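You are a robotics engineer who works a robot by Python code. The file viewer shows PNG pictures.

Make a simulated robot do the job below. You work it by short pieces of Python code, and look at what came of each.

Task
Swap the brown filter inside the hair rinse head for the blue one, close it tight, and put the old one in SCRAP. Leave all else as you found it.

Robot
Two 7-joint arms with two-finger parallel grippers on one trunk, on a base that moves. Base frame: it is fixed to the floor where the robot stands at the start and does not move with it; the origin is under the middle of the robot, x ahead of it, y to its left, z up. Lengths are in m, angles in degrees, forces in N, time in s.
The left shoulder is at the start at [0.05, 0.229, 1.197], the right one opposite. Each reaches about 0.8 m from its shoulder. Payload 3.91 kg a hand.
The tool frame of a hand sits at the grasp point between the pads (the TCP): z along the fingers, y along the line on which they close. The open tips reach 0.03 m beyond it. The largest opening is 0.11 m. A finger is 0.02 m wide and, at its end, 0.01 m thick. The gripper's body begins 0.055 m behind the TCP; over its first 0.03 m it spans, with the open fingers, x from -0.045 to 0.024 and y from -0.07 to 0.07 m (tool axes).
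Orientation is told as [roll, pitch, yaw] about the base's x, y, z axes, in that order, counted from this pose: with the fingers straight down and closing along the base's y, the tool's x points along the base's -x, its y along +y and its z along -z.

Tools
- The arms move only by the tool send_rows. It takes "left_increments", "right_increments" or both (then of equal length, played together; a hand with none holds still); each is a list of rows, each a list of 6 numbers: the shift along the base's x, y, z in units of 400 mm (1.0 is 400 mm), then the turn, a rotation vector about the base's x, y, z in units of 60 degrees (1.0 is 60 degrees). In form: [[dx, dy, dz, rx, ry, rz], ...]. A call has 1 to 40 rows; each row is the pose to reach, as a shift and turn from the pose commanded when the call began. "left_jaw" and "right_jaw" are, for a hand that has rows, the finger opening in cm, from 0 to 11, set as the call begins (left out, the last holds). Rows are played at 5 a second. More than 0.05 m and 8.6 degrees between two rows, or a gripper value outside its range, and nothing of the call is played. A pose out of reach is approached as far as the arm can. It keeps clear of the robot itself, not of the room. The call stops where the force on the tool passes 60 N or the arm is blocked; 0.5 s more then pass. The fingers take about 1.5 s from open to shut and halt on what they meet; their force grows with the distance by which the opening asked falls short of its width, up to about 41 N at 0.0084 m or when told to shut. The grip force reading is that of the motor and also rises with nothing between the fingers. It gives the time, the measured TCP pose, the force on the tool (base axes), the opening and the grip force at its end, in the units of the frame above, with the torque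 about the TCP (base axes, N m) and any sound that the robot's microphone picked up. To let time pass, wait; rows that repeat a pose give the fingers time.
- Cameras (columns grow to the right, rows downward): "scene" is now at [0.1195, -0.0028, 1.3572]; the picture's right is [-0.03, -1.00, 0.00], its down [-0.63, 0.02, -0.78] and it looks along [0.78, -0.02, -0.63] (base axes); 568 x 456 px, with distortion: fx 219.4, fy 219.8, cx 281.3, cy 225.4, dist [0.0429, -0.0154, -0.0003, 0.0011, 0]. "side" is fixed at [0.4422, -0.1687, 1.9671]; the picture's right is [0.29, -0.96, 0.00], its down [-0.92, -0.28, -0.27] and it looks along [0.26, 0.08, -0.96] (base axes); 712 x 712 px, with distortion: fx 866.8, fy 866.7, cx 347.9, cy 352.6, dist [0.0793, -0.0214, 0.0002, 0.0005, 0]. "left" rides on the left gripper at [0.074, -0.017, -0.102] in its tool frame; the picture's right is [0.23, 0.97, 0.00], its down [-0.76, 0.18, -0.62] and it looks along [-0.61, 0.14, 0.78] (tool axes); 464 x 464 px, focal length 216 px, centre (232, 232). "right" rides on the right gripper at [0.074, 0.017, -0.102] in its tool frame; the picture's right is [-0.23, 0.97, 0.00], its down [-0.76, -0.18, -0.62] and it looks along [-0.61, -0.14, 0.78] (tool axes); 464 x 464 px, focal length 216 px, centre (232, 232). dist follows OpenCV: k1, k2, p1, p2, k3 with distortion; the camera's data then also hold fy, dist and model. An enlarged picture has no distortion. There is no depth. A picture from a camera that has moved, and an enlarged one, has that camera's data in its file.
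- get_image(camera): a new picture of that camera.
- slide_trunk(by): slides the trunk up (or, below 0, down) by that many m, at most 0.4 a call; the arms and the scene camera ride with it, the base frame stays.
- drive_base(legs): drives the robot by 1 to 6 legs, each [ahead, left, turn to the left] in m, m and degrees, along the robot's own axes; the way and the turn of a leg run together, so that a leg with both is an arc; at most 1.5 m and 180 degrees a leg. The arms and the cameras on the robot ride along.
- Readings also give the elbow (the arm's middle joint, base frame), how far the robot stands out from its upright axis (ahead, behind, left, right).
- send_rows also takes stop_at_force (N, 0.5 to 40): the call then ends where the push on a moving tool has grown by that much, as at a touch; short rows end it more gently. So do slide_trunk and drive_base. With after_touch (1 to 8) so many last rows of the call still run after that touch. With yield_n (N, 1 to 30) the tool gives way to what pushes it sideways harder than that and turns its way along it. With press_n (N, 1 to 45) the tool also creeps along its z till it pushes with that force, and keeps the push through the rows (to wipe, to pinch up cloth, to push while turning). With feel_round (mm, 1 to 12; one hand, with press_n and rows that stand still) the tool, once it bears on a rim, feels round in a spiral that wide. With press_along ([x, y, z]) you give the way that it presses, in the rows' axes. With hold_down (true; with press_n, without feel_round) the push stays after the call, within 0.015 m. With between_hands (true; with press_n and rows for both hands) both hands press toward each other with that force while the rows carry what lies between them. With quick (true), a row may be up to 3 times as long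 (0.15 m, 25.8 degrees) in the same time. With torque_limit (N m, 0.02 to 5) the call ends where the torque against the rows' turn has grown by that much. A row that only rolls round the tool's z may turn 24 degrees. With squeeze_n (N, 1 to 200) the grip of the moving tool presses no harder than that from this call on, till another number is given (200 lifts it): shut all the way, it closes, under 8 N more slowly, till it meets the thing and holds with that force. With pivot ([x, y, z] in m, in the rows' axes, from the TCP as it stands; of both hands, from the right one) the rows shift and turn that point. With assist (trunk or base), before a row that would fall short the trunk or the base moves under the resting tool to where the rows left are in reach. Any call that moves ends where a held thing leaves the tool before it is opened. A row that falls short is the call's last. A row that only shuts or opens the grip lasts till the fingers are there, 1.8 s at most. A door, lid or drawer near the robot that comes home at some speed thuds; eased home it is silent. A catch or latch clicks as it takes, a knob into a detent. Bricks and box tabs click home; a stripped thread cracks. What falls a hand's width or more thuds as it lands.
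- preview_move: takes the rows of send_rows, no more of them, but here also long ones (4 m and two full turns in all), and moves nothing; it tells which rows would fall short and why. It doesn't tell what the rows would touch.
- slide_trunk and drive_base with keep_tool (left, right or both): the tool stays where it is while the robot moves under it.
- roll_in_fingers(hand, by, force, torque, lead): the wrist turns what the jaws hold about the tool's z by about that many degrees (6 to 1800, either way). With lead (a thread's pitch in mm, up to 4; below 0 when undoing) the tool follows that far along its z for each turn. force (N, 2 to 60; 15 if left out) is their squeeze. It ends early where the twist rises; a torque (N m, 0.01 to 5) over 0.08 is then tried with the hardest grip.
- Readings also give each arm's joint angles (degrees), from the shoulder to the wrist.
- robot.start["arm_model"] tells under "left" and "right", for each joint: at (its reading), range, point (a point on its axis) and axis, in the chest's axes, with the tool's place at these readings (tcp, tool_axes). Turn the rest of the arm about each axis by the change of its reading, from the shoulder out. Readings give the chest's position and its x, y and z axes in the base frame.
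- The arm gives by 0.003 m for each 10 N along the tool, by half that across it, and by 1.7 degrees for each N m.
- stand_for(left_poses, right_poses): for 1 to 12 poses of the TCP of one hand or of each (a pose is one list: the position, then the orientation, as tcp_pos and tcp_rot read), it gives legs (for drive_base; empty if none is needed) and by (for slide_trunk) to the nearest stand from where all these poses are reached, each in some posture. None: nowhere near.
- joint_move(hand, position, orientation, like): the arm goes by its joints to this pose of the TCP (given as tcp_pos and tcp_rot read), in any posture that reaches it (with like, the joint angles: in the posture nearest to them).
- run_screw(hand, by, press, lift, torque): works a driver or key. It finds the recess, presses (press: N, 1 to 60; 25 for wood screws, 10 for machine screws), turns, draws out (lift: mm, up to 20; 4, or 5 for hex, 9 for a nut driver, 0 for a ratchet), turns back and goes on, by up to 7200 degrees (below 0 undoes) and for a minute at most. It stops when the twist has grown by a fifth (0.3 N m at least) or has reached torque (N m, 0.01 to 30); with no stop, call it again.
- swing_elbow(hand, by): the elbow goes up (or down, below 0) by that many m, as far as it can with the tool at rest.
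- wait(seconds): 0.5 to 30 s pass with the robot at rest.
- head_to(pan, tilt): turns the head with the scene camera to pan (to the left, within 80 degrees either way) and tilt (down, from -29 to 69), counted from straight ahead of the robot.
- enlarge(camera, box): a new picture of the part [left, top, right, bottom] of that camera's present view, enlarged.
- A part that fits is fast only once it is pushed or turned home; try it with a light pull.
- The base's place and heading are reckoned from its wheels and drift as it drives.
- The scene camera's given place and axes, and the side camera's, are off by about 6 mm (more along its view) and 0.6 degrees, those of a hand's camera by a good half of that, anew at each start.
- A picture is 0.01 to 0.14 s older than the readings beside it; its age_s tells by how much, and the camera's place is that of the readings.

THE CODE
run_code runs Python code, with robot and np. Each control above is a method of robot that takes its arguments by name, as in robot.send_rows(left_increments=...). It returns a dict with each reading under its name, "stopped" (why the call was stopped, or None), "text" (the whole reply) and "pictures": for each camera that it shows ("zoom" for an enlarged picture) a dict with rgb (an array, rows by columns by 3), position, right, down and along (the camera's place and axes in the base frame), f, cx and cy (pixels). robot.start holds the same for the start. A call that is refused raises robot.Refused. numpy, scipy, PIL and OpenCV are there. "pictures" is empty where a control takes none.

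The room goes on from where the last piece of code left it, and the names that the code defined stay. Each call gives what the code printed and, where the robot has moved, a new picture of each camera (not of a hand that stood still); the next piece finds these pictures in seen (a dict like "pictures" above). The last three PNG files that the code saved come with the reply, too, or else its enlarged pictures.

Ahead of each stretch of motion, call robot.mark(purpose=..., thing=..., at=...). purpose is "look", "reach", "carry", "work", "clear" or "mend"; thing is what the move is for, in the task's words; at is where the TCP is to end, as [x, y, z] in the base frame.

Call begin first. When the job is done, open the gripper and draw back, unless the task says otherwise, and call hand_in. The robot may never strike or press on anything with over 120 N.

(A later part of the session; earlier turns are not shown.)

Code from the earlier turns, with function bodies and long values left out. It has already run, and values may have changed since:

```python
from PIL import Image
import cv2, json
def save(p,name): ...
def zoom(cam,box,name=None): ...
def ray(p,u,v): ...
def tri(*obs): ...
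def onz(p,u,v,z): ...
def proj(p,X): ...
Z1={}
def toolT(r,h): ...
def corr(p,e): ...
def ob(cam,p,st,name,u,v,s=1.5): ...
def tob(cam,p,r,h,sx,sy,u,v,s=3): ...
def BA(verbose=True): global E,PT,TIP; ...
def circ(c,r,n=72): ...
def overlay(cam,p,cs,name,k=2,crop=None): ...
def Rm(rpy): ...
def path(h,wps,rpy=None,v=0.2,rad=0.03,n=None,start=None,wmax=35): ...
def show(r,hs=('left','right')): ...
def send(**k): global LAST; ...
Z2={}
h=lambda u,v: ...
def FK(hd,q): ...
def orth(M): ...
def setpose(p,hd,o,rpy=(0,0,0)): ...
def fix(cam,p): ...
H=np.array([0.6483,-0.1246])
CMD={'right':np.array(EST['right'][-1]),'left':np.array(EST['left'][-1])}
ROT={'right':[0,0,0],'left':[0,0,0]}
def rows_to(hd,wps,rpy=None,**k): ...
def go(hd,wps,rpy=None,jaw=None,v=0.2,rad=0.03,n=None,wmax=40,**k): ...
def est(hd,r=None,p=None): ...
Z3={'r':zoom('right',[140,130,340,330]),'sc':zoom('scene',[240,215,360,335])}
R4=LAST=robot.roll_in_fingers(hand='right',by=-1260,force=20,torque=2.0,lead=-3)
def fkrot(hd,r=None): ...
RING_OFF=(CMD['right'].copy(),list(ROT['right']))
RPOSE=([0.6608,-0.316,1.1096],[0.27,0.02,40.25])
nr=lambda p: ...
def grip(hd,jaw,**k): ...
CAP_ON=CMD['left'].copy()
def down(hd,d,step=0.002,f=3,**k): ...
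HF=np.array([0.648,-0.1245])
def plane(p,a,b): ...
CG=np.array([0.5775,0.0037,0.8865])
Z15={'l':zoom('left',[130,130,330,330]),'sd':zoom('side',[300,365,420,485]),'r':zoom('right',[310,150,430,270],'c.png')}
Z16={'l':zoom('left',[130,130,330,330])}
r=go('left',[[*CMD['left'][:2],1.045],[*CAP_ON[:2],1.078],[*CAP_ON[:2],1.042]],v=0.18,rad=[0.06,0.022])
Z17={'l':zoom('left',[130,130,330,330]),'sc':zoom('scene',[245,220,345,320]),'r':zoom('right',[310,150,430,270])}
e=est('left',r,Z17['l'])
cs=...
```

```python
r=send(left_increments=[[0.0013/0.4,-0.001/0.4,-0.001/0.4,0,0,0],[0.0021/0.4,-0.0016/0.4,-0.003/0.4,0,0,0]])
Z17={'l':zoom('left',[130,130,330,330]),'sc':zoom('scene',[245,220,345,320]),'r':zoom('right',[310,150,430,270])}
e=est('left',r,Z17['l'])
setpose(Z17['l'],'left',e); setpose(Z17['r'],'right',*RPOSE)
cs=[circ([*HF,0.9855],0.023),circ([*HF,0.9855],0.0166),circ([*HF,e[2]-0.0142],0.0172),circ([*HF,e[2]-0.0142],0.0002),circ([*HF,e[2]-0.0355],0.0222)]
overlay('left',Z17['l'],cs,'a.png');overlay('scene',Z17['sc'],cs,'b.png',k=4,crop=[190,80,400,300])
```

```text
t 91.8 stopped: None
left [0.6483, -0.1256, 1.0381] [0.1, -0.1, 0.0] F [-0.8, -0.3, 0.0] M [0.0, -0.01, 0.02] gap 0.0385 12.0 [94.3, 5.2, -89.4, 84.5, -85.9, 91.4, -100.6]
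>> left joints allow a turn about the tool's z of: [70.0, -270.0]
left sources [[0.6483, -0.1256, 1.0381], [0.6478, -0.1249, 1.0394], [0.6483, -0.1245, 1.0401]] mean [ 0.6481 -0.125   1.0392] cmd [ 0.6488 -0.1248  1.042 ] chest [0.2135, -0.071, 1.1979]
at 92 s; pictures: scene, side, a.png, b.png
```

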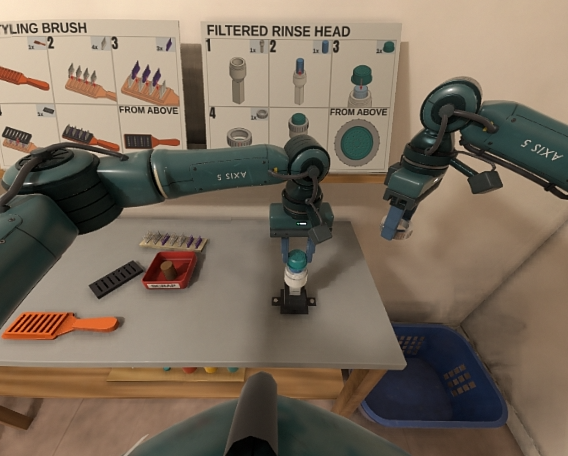

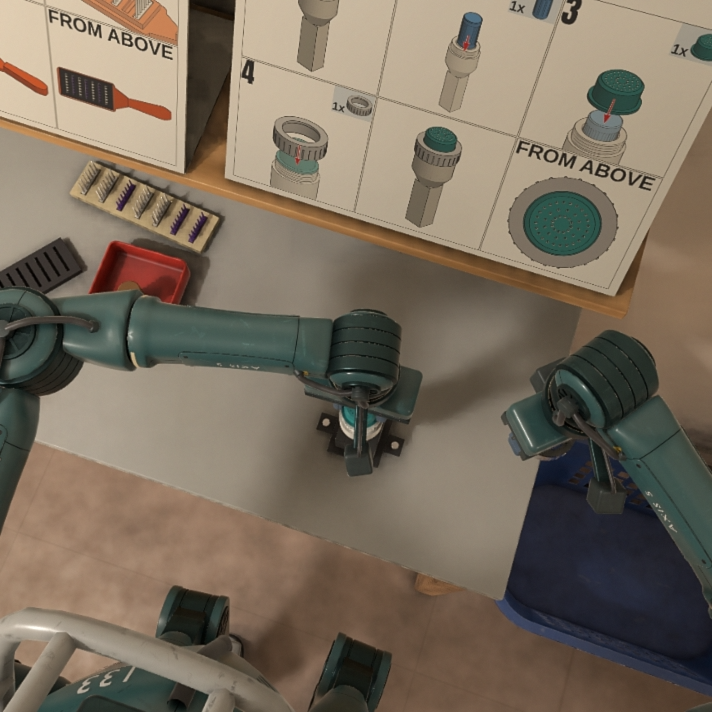

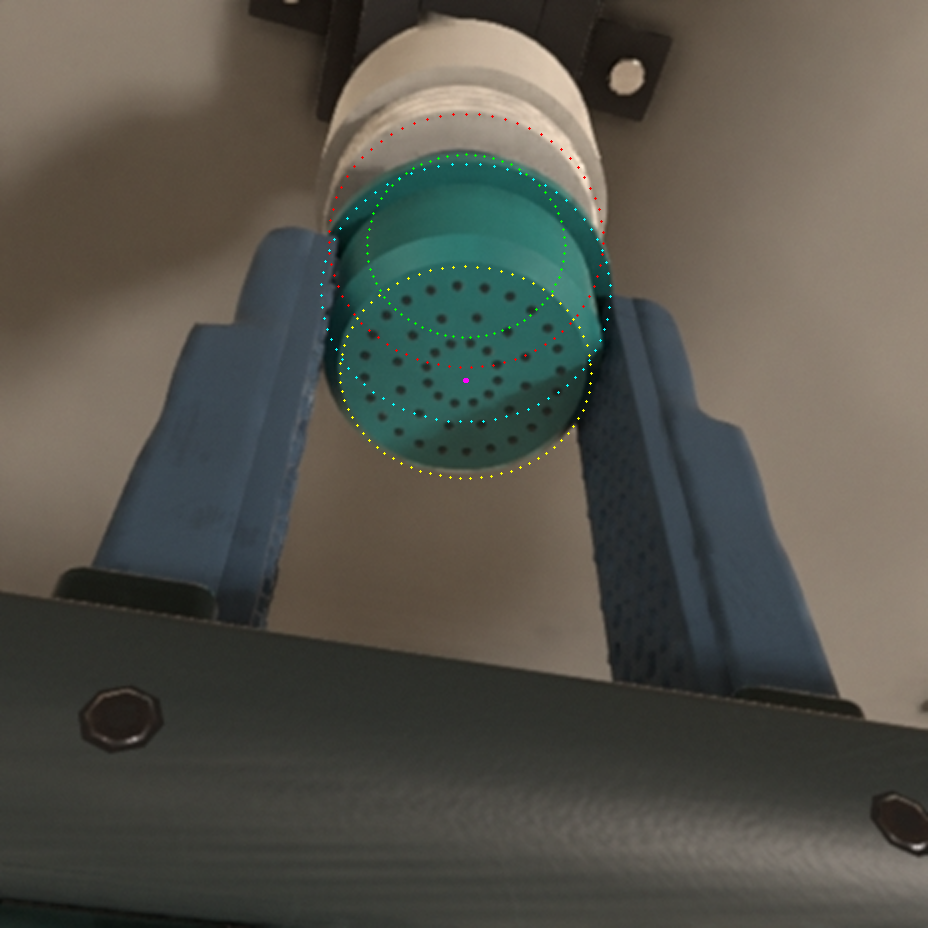

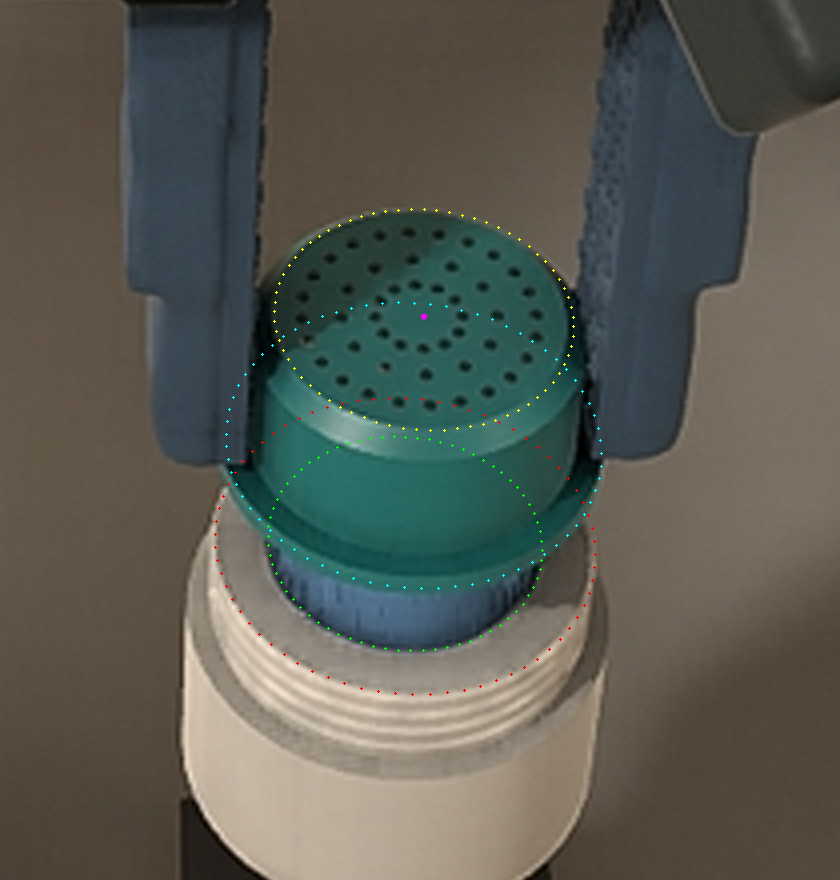

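```python
zs=[2,4.5,8,11.5,14,16,18,20,22]
r=send(left_increments=[[0.0002/0.4,0,-z/400,0,0,0] for z in zs],stop_at_force=4)
Z18={'l':zoom('left',[130,130,330,330]),'sc':zoom('scene',[245,220,345,320]),'r':zoom('right',[310,150,430,270],'c.png')}
e=est('left',r,Z18['l'])
setpose(Z18['l'],'left',e)
cs=[circ([*HF,0.9855],0.023),circ([*HF,1.007],0.0172),circ([*HF,1.007],0.0002)]
overlay('left',Z18['l'],cs,'a.png');overlay('scene',Z18['sc'],cs,'b.png',k=4,crop=[190,80,400,300])
```

```text
t 94.1 stopped: stopped in row 9 (left hand): the force on the tool changed by as much as was asked; the commanded pose now lies on the row's line, as far along as the tool got
left [0.6487, -0.1262, 1.0213] [0.1, -0.1, 0.0] F [0.0, 0.1, 0.5] M [0.03, -0.07, 0.02] gap 0.0385 12.0 [92.6, 4.9, -90.7, 84.4, -87.4, 89.8, -100.6]
>> left joints allow a turn about the tool's z of: [70.0, -270.0]
>> stopped in row 9 (left hand): the force on the tool changed by as much as was asked; the commanded pose now lies on the row's line, as far along as the tool got
left sources [[0.6487, -0.1262, 1.0213], [0.6491, -0.1257, 1.0217], [0.6482, -0.1263, 1.0215]] mean [ 0.6487 -0.1261  1.0215] cmd [ 0.6488 -0.1248  1.042 ] chest [0.2134, -0.0709, 1.1978]
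at 94 s; pictures: scene, left, side, c.png, a.png, b.png
```

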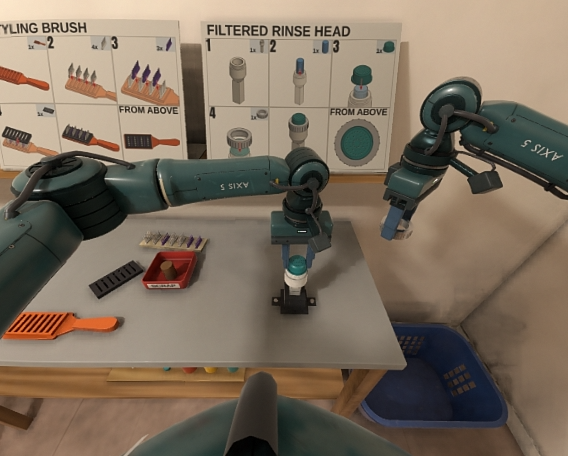

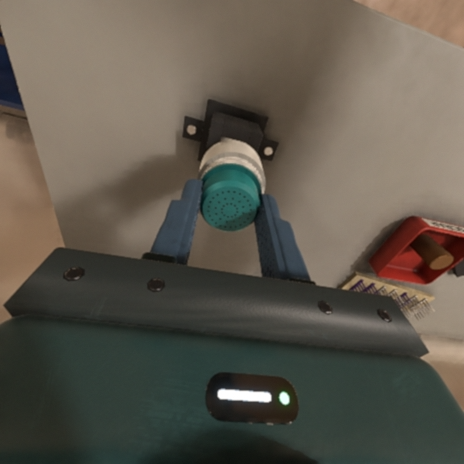

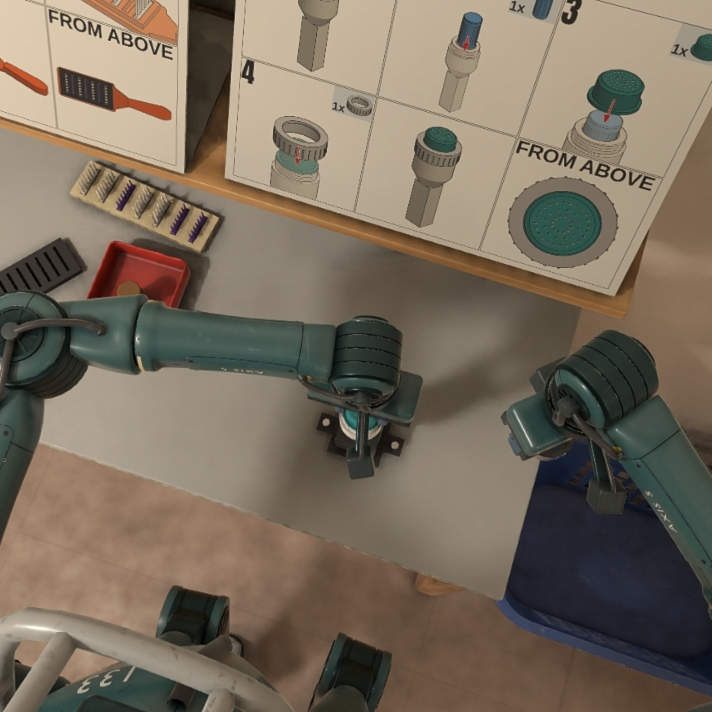

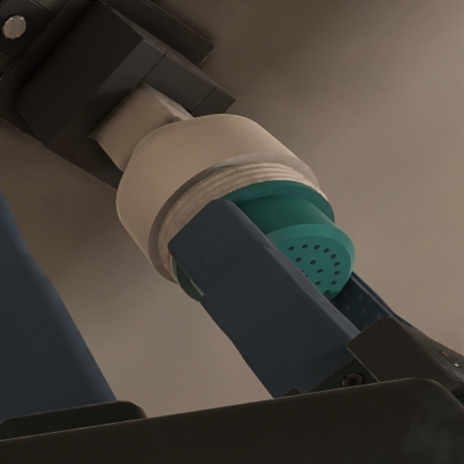

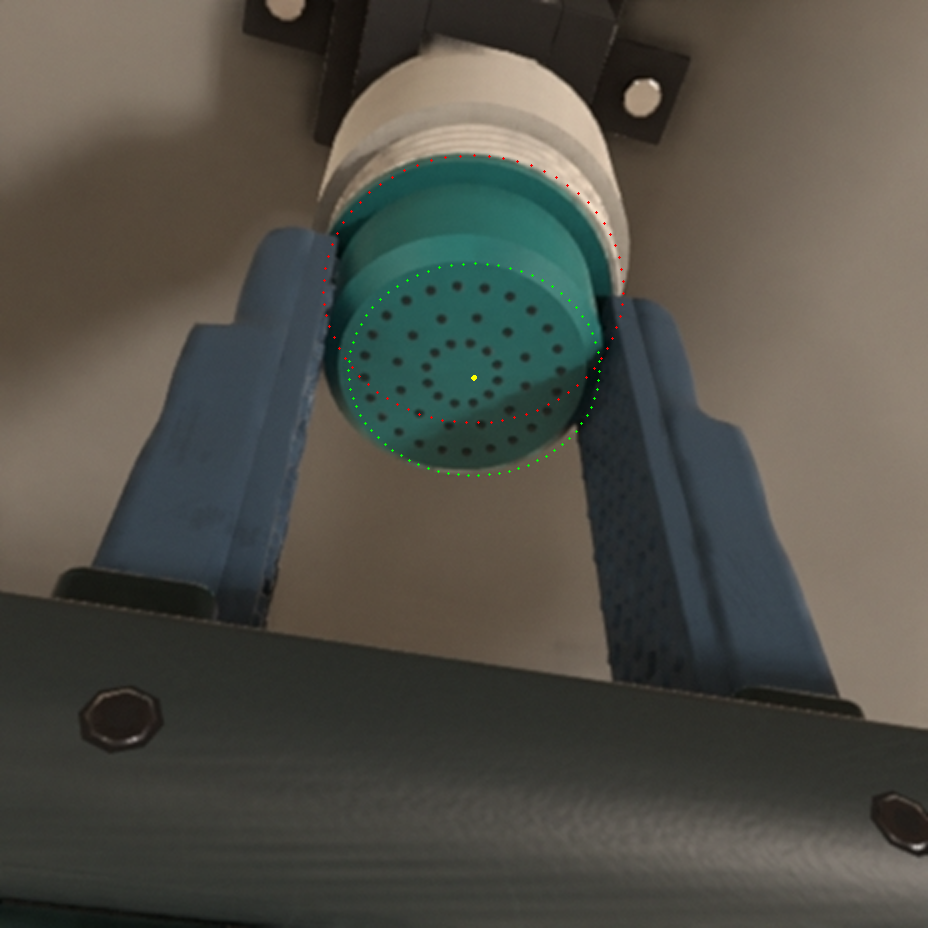

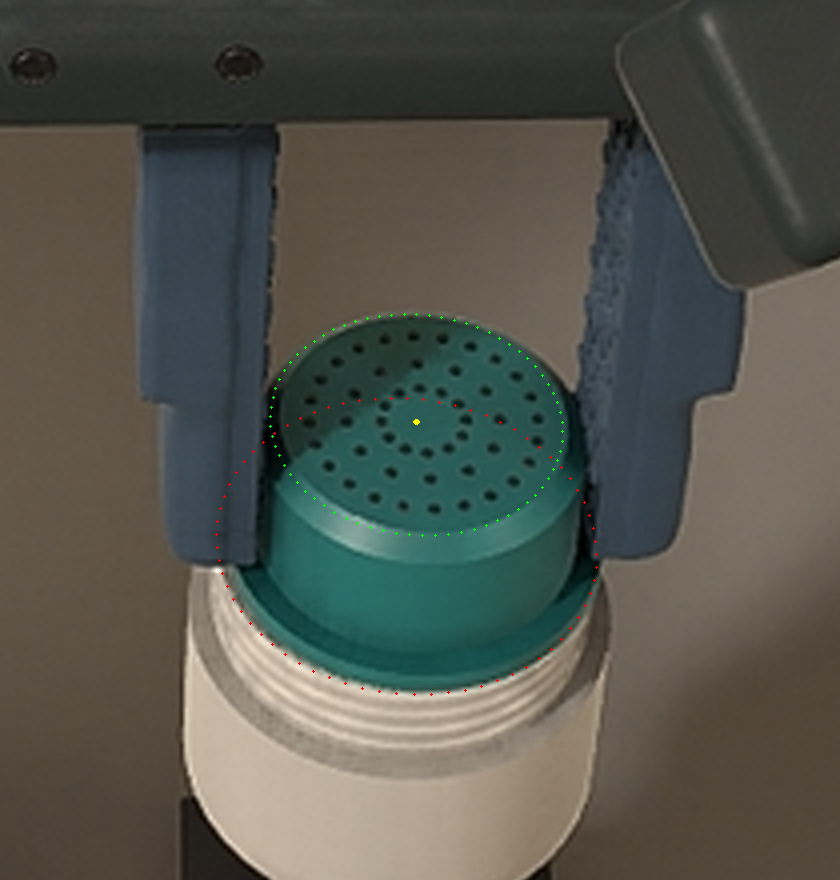

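```python
send(left_increments=[[0,0.0011/0.4,0,0,0,0]])
robot.mark(purpose='clear',thing='spray cap of the rinse head',at=[0.59,0.09,1.13])
r=grip('left',5.4)
CMD['left']=est('left',r)
er=est('right',r); print(fkrot('right'),r['right_tcp_rot'])
CMD['right']=(er+np.array(RPOSE[0]))/2; ROT['right']=list((fkrot('right')+np.array(RPOSE[1]))/2)
n=14
LP=[0.59,0.09,1.13]
ll=rows_to('left',[[*CMD['left'][:2],1.085],LP],n=n,rad=0.035); ll+= [ll[-1]]*4
RT=np.array([*RING_OFF[0][:2],1.043])
rr=[[0.]*6]*4+rows_to('right',[[*RT[:2],1.085],RT],[0,0,40],n=14,rad=0.03)
print([round(float((CMD['left'][1]+a[1]*.4)-(CMD['right'][1]+b[1]*.4)),3) for a,b in zip(ll,rr)])
robot.mark(purpose='carry',thing='ring of the hair rinse head',at=[*RT[:2],1.01])
r=send(left_increments=ll,right_increments=rr,left_jaw=8)
CMD['left']=np.array(LP);CMD['right']=RT.copy();ROT['right']=[0,0,40]
def ringlook():
    global Z19,e
    Z19={'r':zoom('right',[140,130,340,330]),'sc':zoom('scene',[245,220,345,320]),'l':zoom('left',[0,80,140,220],'c.png')}
    e=est('right',LAST,Z19['r']); print(fkrot('right'))
    setpose(Z19['r'],'right',e,(fkrot('right')+np.array(LAST['right_tcp_rot']))/2)
    cs=[circ([*HF,1.007],0.0172),circ([*HF,e[2]-0.0115],0.028),circ([*HF,e[2]-0.0295],0.028),circ([*HF,1.007],0.0002),circ([*HF,e[2]-0.0115],0.0202)]
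    overlay('right',Z19['r'],cs,'a.png');overlay('scene',Z19['sc'],cs,'b.png',k=4,crop=[190,80,400,300])
ringlook()
```

```text
t 94.7 stopped: None
left [0.6499, -0.1248, 1.0208] [0.0, -0.1, 0.0] F [-0.5, -1.3, 0.4] M [-0.01, 0.01, 0.0] gap 0.0385 12.0 [92.6, 5.2, -90.7, 84.4, -87.4, 89.8, -100.8]
>> left joints allow a turn about the tool's z of: [70.0, -270.0]
t 95.3 stopped: None
left [0.65, -0.1247, 1.0208] [0.0, -0.1, 0.0] F [-1.1, -0.6, 0.1] M [0.01, -0.05, 0.03] gap 0.0549 0.0 [92.6, 5.2, -90.7, 84.4, -87.4, 89.8, -100.8]
>> left_mean force: [-0.19, 0.04, -0.11]
>> right_mean force: [0.03, 0.36, -0.59]
>> left joints allow a turn about the tool's z of: [70.0, -270.0]
left sources [[0.65, -0.1247, 1.0208], [0.6501, -0.1252, 1.0212], [0.6498, -0.1243, 1.0216]] mean [ 0.65   -0.1247  1.0212] cmd [ 0.6488 -0.1248  1.042 ] chest [0.2135, -0.0709, 1.1979]
right sources [[0.6616, -0.3162, 1.1099], [0.6616, -0.3164, 1.1089], [0.6598, -0.3155, 1.11]] mean [ 0.661  -0.316   1.1096] cmd [ 0.66  -0.315  1.11 ] chest [0.2135, -0.0709, 1.1979]
[ 2.600e-01 -1.000e-02  4.032e+01] [0.3, 0.1, 40.3]
[0.191, 0.191, 0.191, 0.198, 0.215, 0.233, 0.247, 0.257, 0.264, 0.266, 0.263, 0.256, 0.244, 0.228, 0.217, 0.215, 0.215, 0.215]
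t 99.4 stopped: None
left [0.5894, 0.0916, 1.1311] [0.0, -0.1, 0.0] F [-0.3, 1.1, -0.4] M [0.01, -0.04, 0.02] gap 0.0803 0.0 [101.7, 45.5, -79.5, 116.8, -73.9, 102.8, -106.2]
right [0.6483, -0.1255, 1.0416] [0.3, 0.1, 40.3] F [0.3, -0.1, -0.5] M [0.0, 0.04, 0.0] gap 0.0544 39.7 [87.8, 24.1, -81.0, 99.8, -90.4, 98.2, -144.7]
>> left joints allow a turn about the tool's z of: [60.0, -300.0]
>> right joints allow a turn about the tool's z of: [310.0, -20.0]
right sources [[0.6483, -0.1255, 1.0416], [0.6484, -0.1247, 1.0434], [0.6476, -0.1251, 1.043]] mean [ 0.6481 -0.1251  1.0427] cmd [ 0.6477 -0.1247  1.043 ] chest [0.2135, -0.0709, 1.1978]
[2.500e-01 2.000e-02 4.027e+01]
at 99 s; pictures: scene, right, left, side, c.png, a.png, b.png
```

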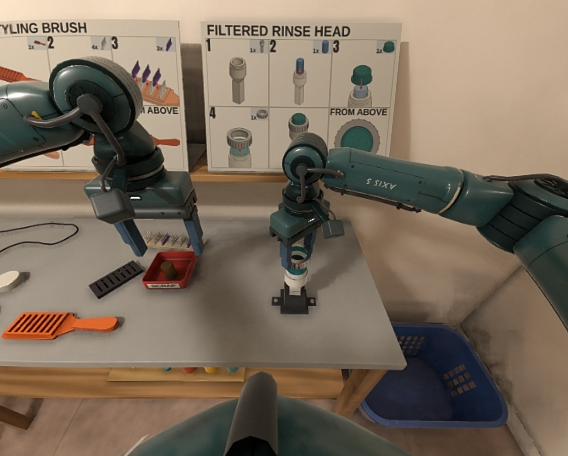

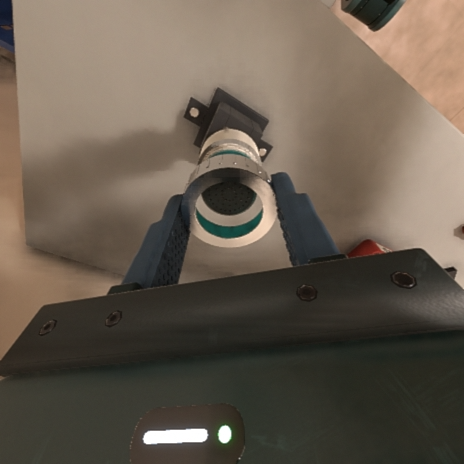

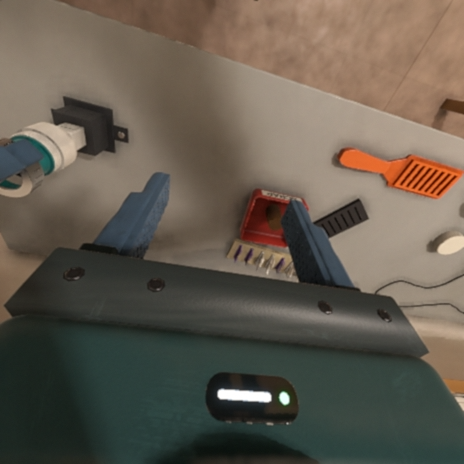

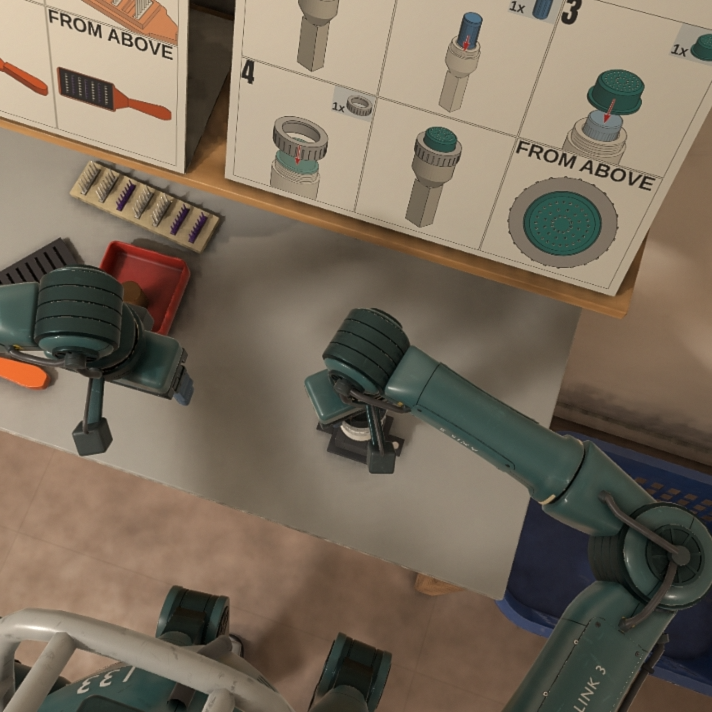

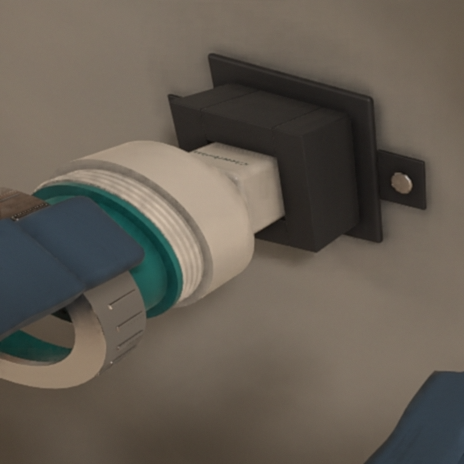

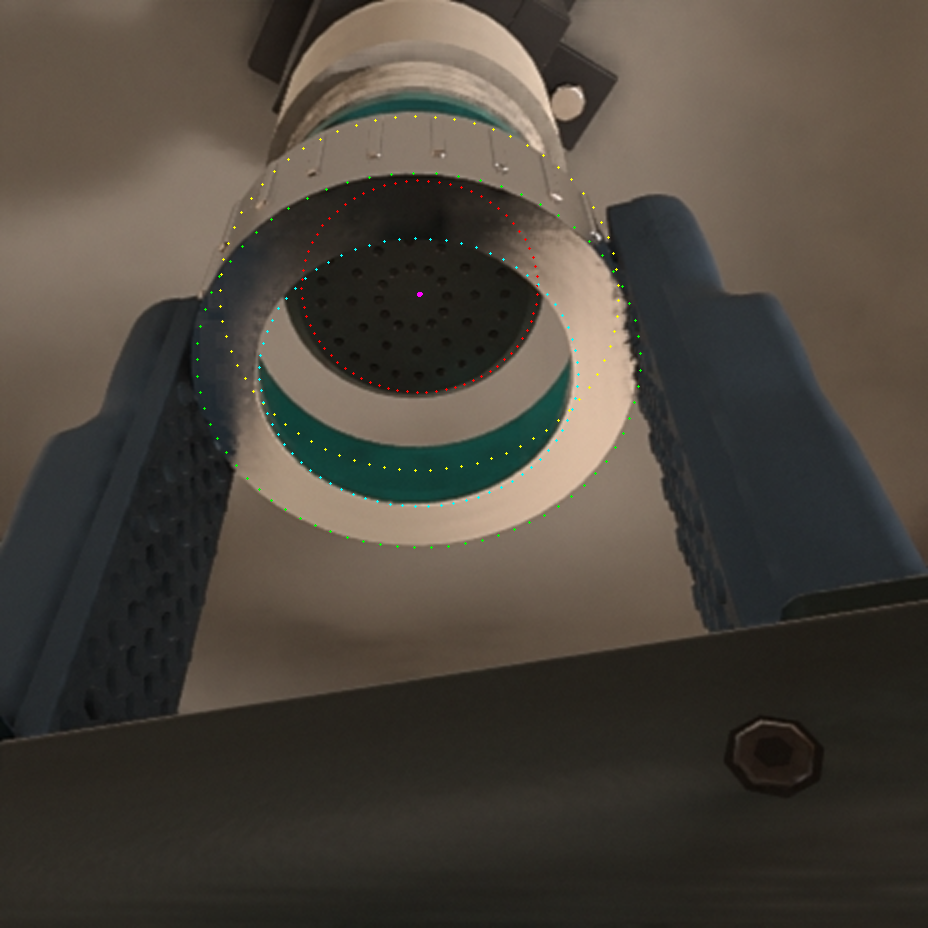

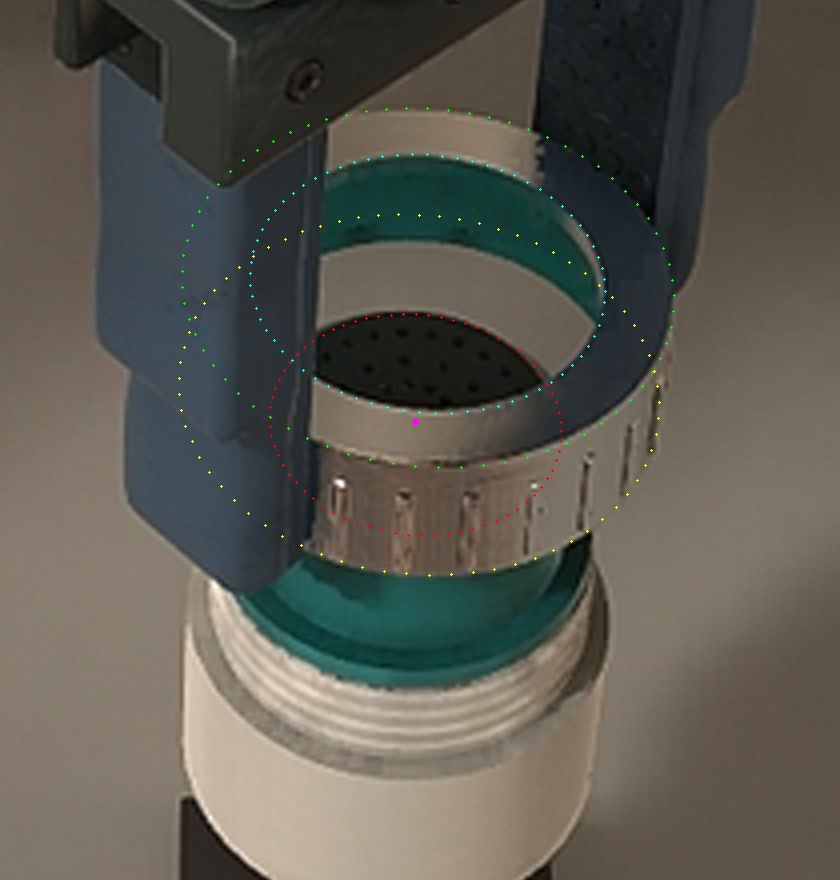

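```python
zs=[3,7,12,17,21,24,26.5,29,31,33,35,37,39]
r=send(right_increments=[[0,0.0003/0.4,-z/400,0,0,0] for z in zs],stop_at_force=4)
ringlook()
```

```text
t 102.4 stopped: stopped in row 13 (right hand): the force on the tool changed by as much as was asked; the commanded pose now lies on the row's line, as far along as the tool got
right [0.6483, -0.1239, 1.0091] [0.0, 0.0, 40.3] F [-0.2, 0.1, 1.3] M [-0.03, 0.01, 0.01] gap 0.0544 40.4 [85.4, 24.3, -84.2, 100.3, -93.5, 94.6, -144.6]
>> right joints allow a turn about the tool's z of: [320.0, -20.0]
>> stopped in row 13 (right hand): the force on the tool changed by as much as was asked; the commanded pose now lies on the row's line, as far along as the tool got
right sources [[0.6483, -0.1239, 1.0091], [0.6483, -0.1237, 1.0092], [0.647, -0.1242, 1.0098]] mean [ 0.6479 -0.1239  1.0094] cmd [ 0.6477 -0.1247  1.043 ] chest [0.2134, -0.0709, 1.1983]
[-6.000e-02 -2.000e-02  4.028e+01]
at 102 s; pictures: scene, right, side, c.png, a.png, b.png
```

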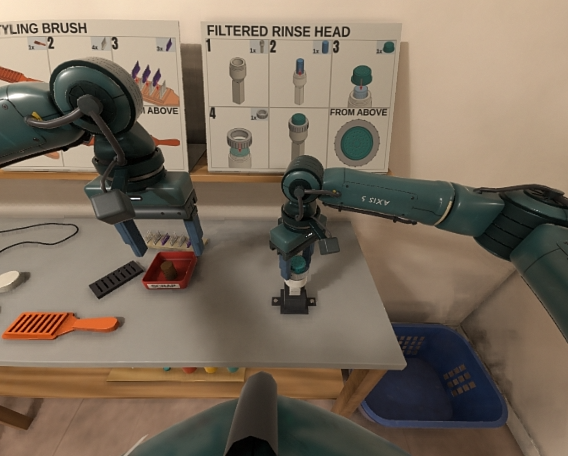

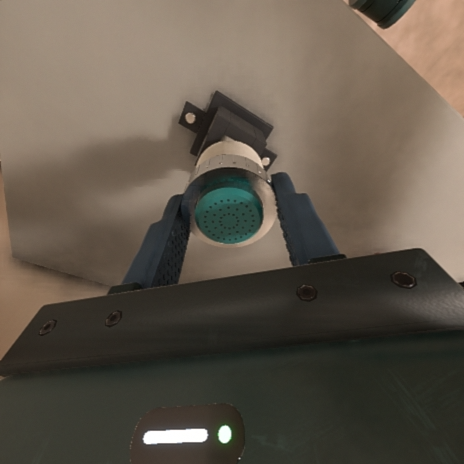

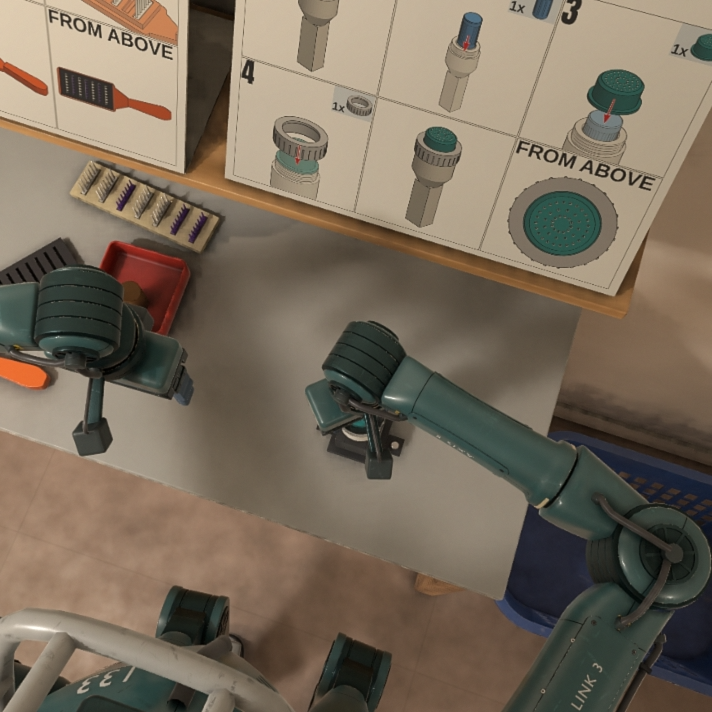

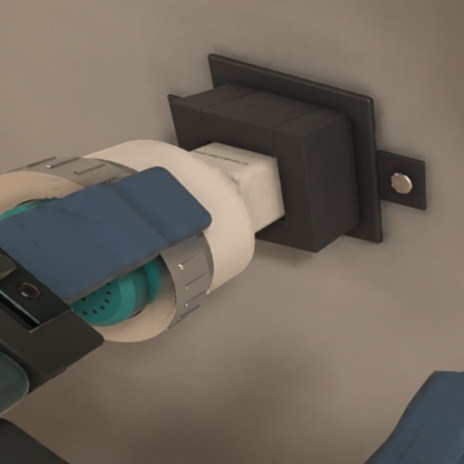

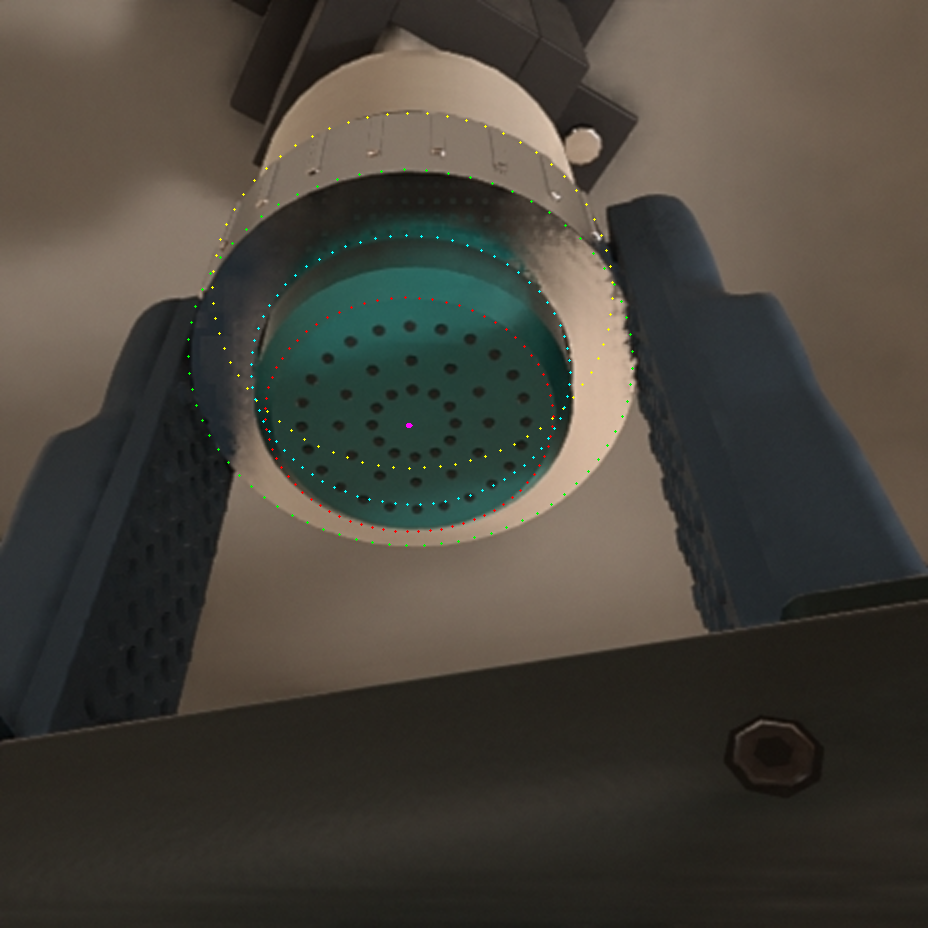

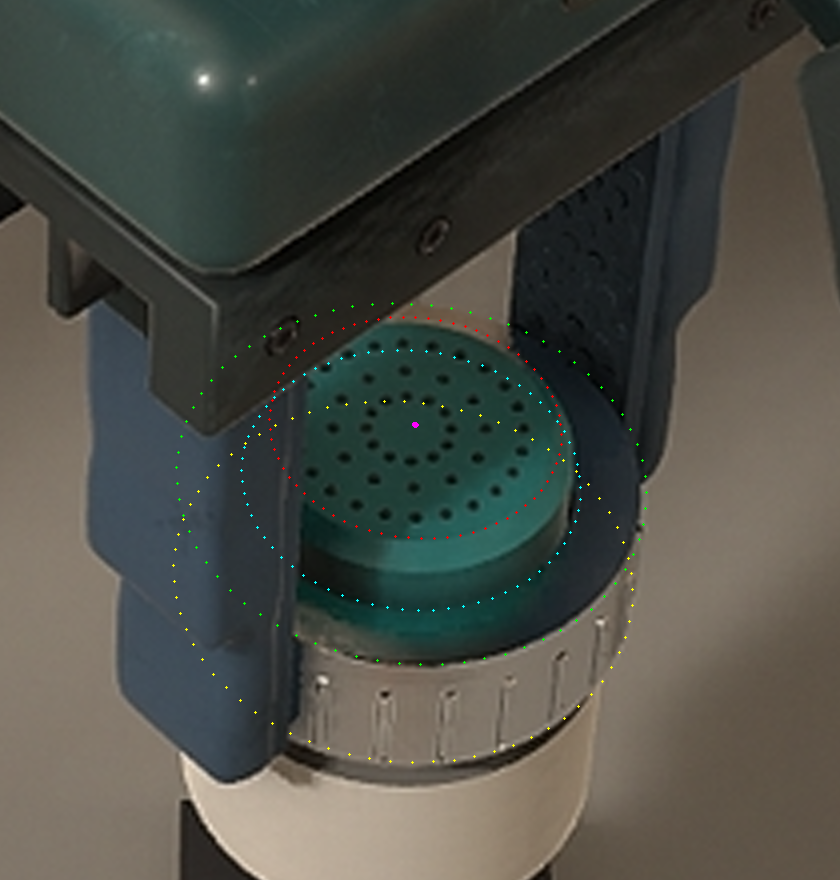

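```python
robot.mark(purpose='work',thing='ring of the hair rinse head',at=[*HF,1.003])
R20=LAST=robot.roll_in_fingers(hand='right',by=1080,force=20,torque=1.0,lead=3)
show(R20,['right'])
Z20={'r':zoom('right',[140,130,340,330]),'sc':zoom('scene',[245,220,345,320]),'l':zoom('left',[0,80,140,220],'c.png')}
e=est('right',LAST,Z20['r']); print(fkrot('right'))
setpose(Z20['r'],'right',e,(fkrot('right')+np.array(LAST['right_tcp_rot']))/2)
cs=[circ([*H,1.007],0.0172),circ([*H,0.992],0.028),circ([*H,0.975],0.028),circ([*H,1.007],0.0002)]
overlay('right',Z20['r'],cs,'a.png');overlay('scene',Z20['sc'],cs,'b.png',k=4,crop=[190,80,400,300])
```

```text
t 138.4 stopped: the twist at the wrist rose to the torque asked for
right [0.6483, -0.1252, 1.0029] [0.0, -0.2, -145.7] F [0.2, -0.5, 0.5] M [0.01, -0.02, 0.0] gap 0.0694 0.0 [80.5, 23.8, -79.5, 100.1, -97.4, 98.1, 40.7]
>> left_mean force: [0.15, 0.01, 0.28]
>> right_mean force: [0.08, -0.38, 0.0]
>> fingers rolled: 783.0
>> strokes: 7
>> stopped: the twist at the wrist rose to the torque asked for
right sources [[0.6483, -0.1252, 1.0029], [0.6492, -0.126, 1.0034], [0.6477, -0.1249, 1.003]] mean [ 0.6484 -0.1253  1.0031] cmd [ 0.6477 -0.1247  1.043 ] chest [0.2135, -0.0709, 1.1984]
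[ 2.0000e-02 -1.3000e-01 -1.4567e+02]
at 138 s; pictures: scene, right, side, c.png, a.png, b.png
```

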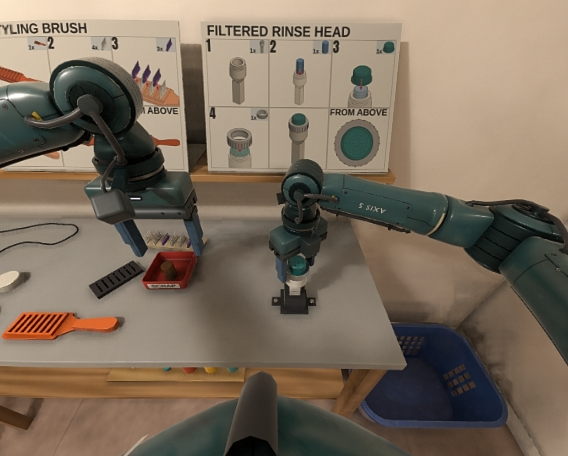

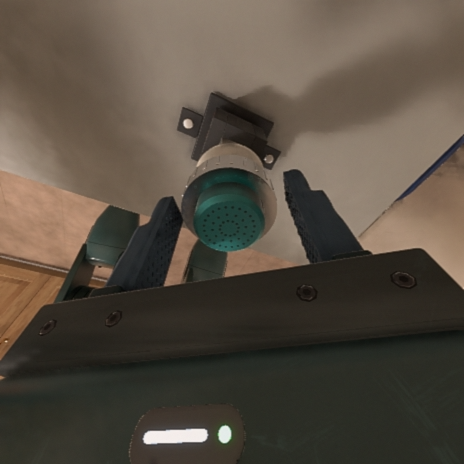

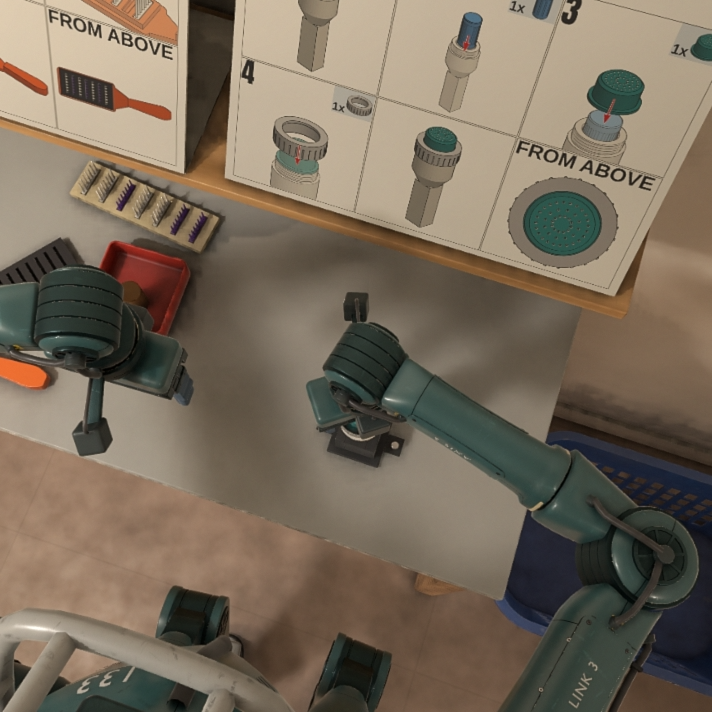

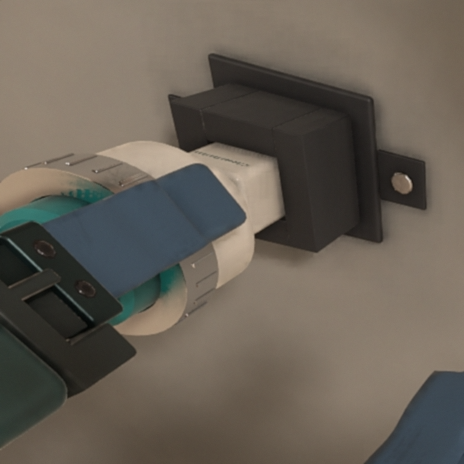

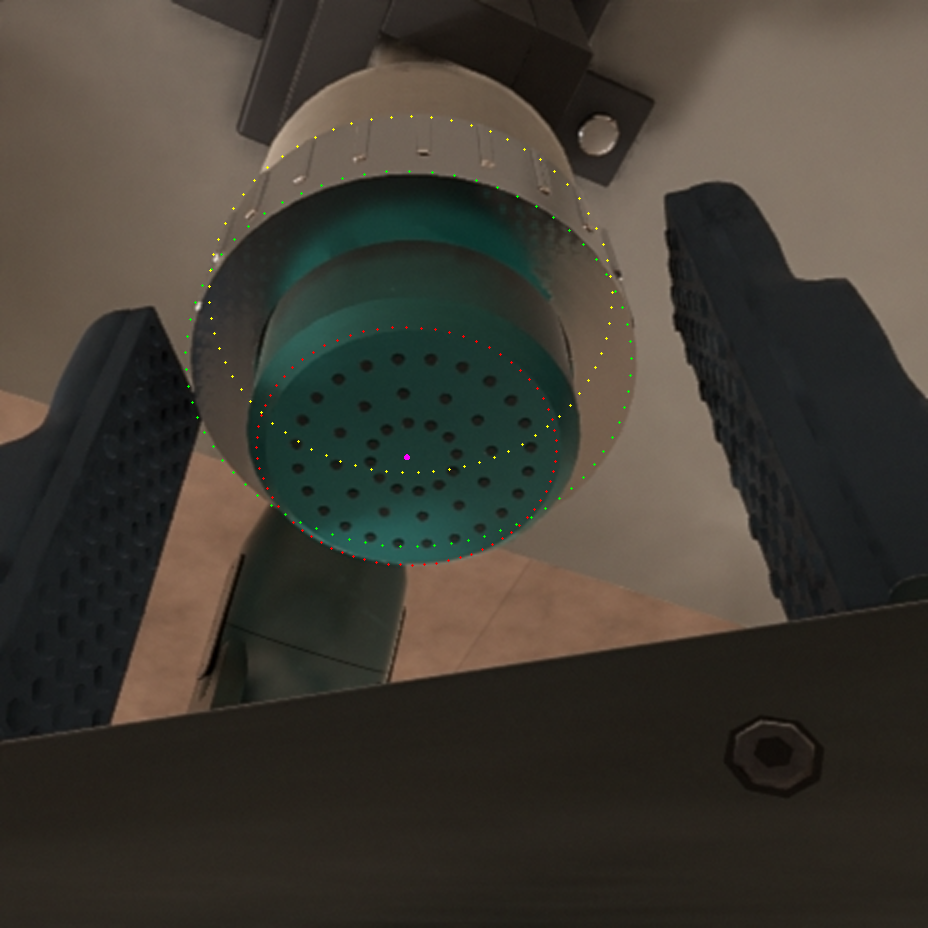

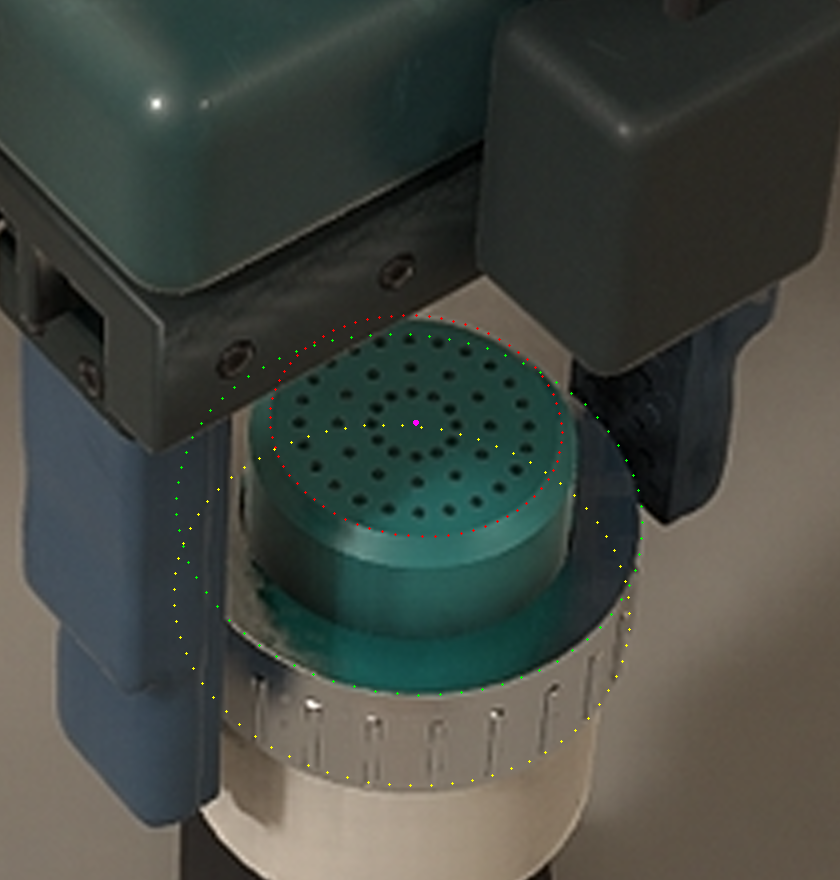

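```python
print(R20['text'])
def prof(p,r,zs,angs,c=H):
    q=corr(p,E['scene']); g=p['rgb'].astype(np.float32)
    out=[]
    for z in zs:
        X=np.stack([c[0]+r*np.cos(angs),c[1]+r*np.sin(angs),np.full(len(angs),z)],1); uv=proj(q,X).astype(np.float32)
        out.append(cv2.remap(g,uv[None,:,0],uv[None,:,1],cv2.INTER_CUBIC)[0])
    return np.array(out)
zs=np.arange(1.0,0.93,-0.0001); angs=np.radians(np.linspace(160,205,120))
now=[zoom('scene',[240,205,360,325]),zoom('scene',[220,240,330,325]),zoom('scene',[240,215,360,335])]
from scipy.ndimage import gaussian_filter1d
ims=[]
for nm,p in [('Z1',Z1['sc']),('Z2',Z2['sc']),('Z3',Z3['sc']),('now',now[0]),('now',now[1]),('now',now[2])]:
    a=prof(p,0.028,zs,angs); ims.append(a)
    m=a.mean(1)[:,0]; d=gaussian_filter1d(m,3,order=1)
    res=[]
    for lo,hi,sg in[(0.990,0.994,1),(0.972,0.977,1),(0.940,0.955,-1)]:
        i=np.where((zs>lo)&(zs<hi))[0]; j=i[np.argmax(sg*d[i])]; w=np.maximum(sg*d[j-7:j+8]-0.4*sg*d[j],0); res.append((zs[j-7:j+8]*w).sum()/w.sum())
    res=np.array(res)*1e3
    print(nm,res.round(2),(res[:2]-res[2]).round(2))
Image.fromarray(np.clip(np.concatenate(ims,1),0,255).astype('uint8')).save('a.png')
```

```text
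clock: 138.4
left_tcp_pos: [0.5894, 0.0916, 1.1311]
left_tcp_rot: [0.0, -0.1, 0.0]
left_force: [0.1, 0.2, -0.1]
left_mean force: [0.15, 0.01, 0.28]
left_moment: [0.01, -0.01, -0.01]
left_finger_gap: 0.0803
left_gripper_force: 0.0
left_joint angles: [101.7, 45.5, -79.6, 116.8, -73.9, 102.8, -106.2]
left_elbow: [0.4897, 0.3661, 1.2468]
right_tcp_pos: [0.6483, -0.1252, 1.0029]
right_tcp_rot: [0.0, -0.2, -145.7]
right_force: [0.2, -0.5, 0.5]
right_mean force: [0.08, -0.38, 0.0]
right_moment: [0.01, -0.02, 0.0]
right_finger_gap: 0.0694
right_gripper_force: 0.0
right_joint angles: [80.5, 23.8, -79.5, 100.1, -97.4, 98.1, 40.7]
right_elbow: [0.5529, -0.4074, 1.1529]
trunk travel left (down, up): [-0.418, 0.085]
robot x, y, heading: [0.2152, -0.0693, -0.2]
stands out: [0.53, 0.295, 0.5, 0.396]
chest position: [0.2135, -0.0709, 1.1984]
chest axes: [[1.0, 0.0007, 0.0], [-0.0007, 1.0, 0.0], [0.0, 0.0, 1.0]]
head pan, tilt: [-1.8, 39.0]
fingers rolled: 783.0
strokes: 7
stopped: the twist at the wrist rose to the torque asked for
Z1 [992.33 973.55 949.29] [43.04 24.26]
Z2 [992.51 973.62 949.55] [42.96 24.08]
Z3 [992.37 973.56 949.52] [42.85 24.04]
now [992.35 973.57 949.32] [43.03 24.24]
now [992.11 973.42 949.17] [42.94 24.25]
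now [992.29 973.6  949.3 ] [42.98 24.29]
at 138 s; pictures: a.png
```

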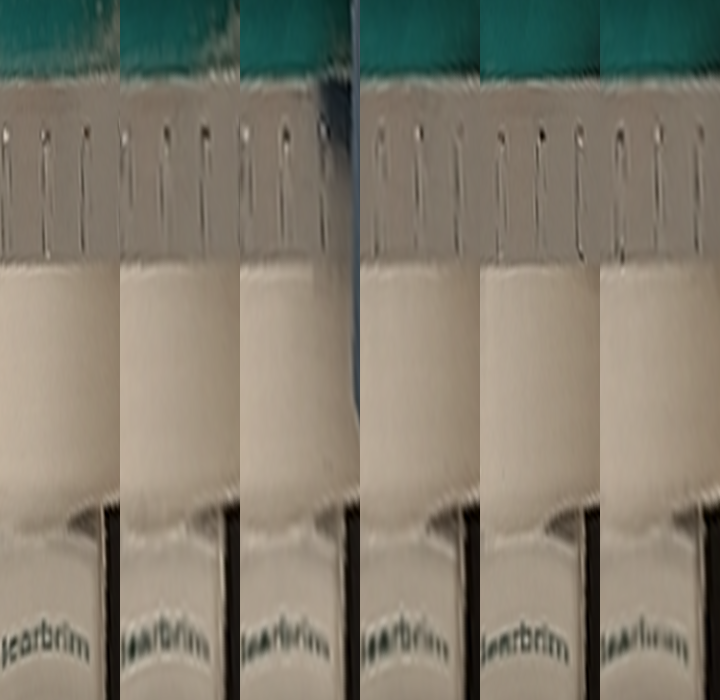

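```python
CMD['right']=e.copy(); ROT['right']=list(LAST['right_tcp_rot'])
RP2=[0.58,-0.26,1.12]
robot.mark(purpose='clear',thing='hair rinse head',at=RP2)
r=go('right',[[*e[:2],1.085],RP2],jaw=9,v=0.18,rad=0.035)
zoom('scene',[240,230,350,330],'a.png');zoom('side',[300,365,420,485],'b.png');zoom('scene',[80,215,230,335],'c.png');
```

```text
t 140.8 stopped: None
right [0.5789, -0.2596, 1.121] [0.0, -0.2, -145.6] F [-0.4, -0.1, -1.0] M [0.0, 0.03, 0.02] gap 0.0904 0.1 [99.7, 51.4, -78.2, 120.6, -74.6, 103.4, 37.3]
>> right joints allow a turn about the tool's z of: [140.0, -210.0]
at 141 s; pictures: scene, right, side, a.png, b.png, c.png
```

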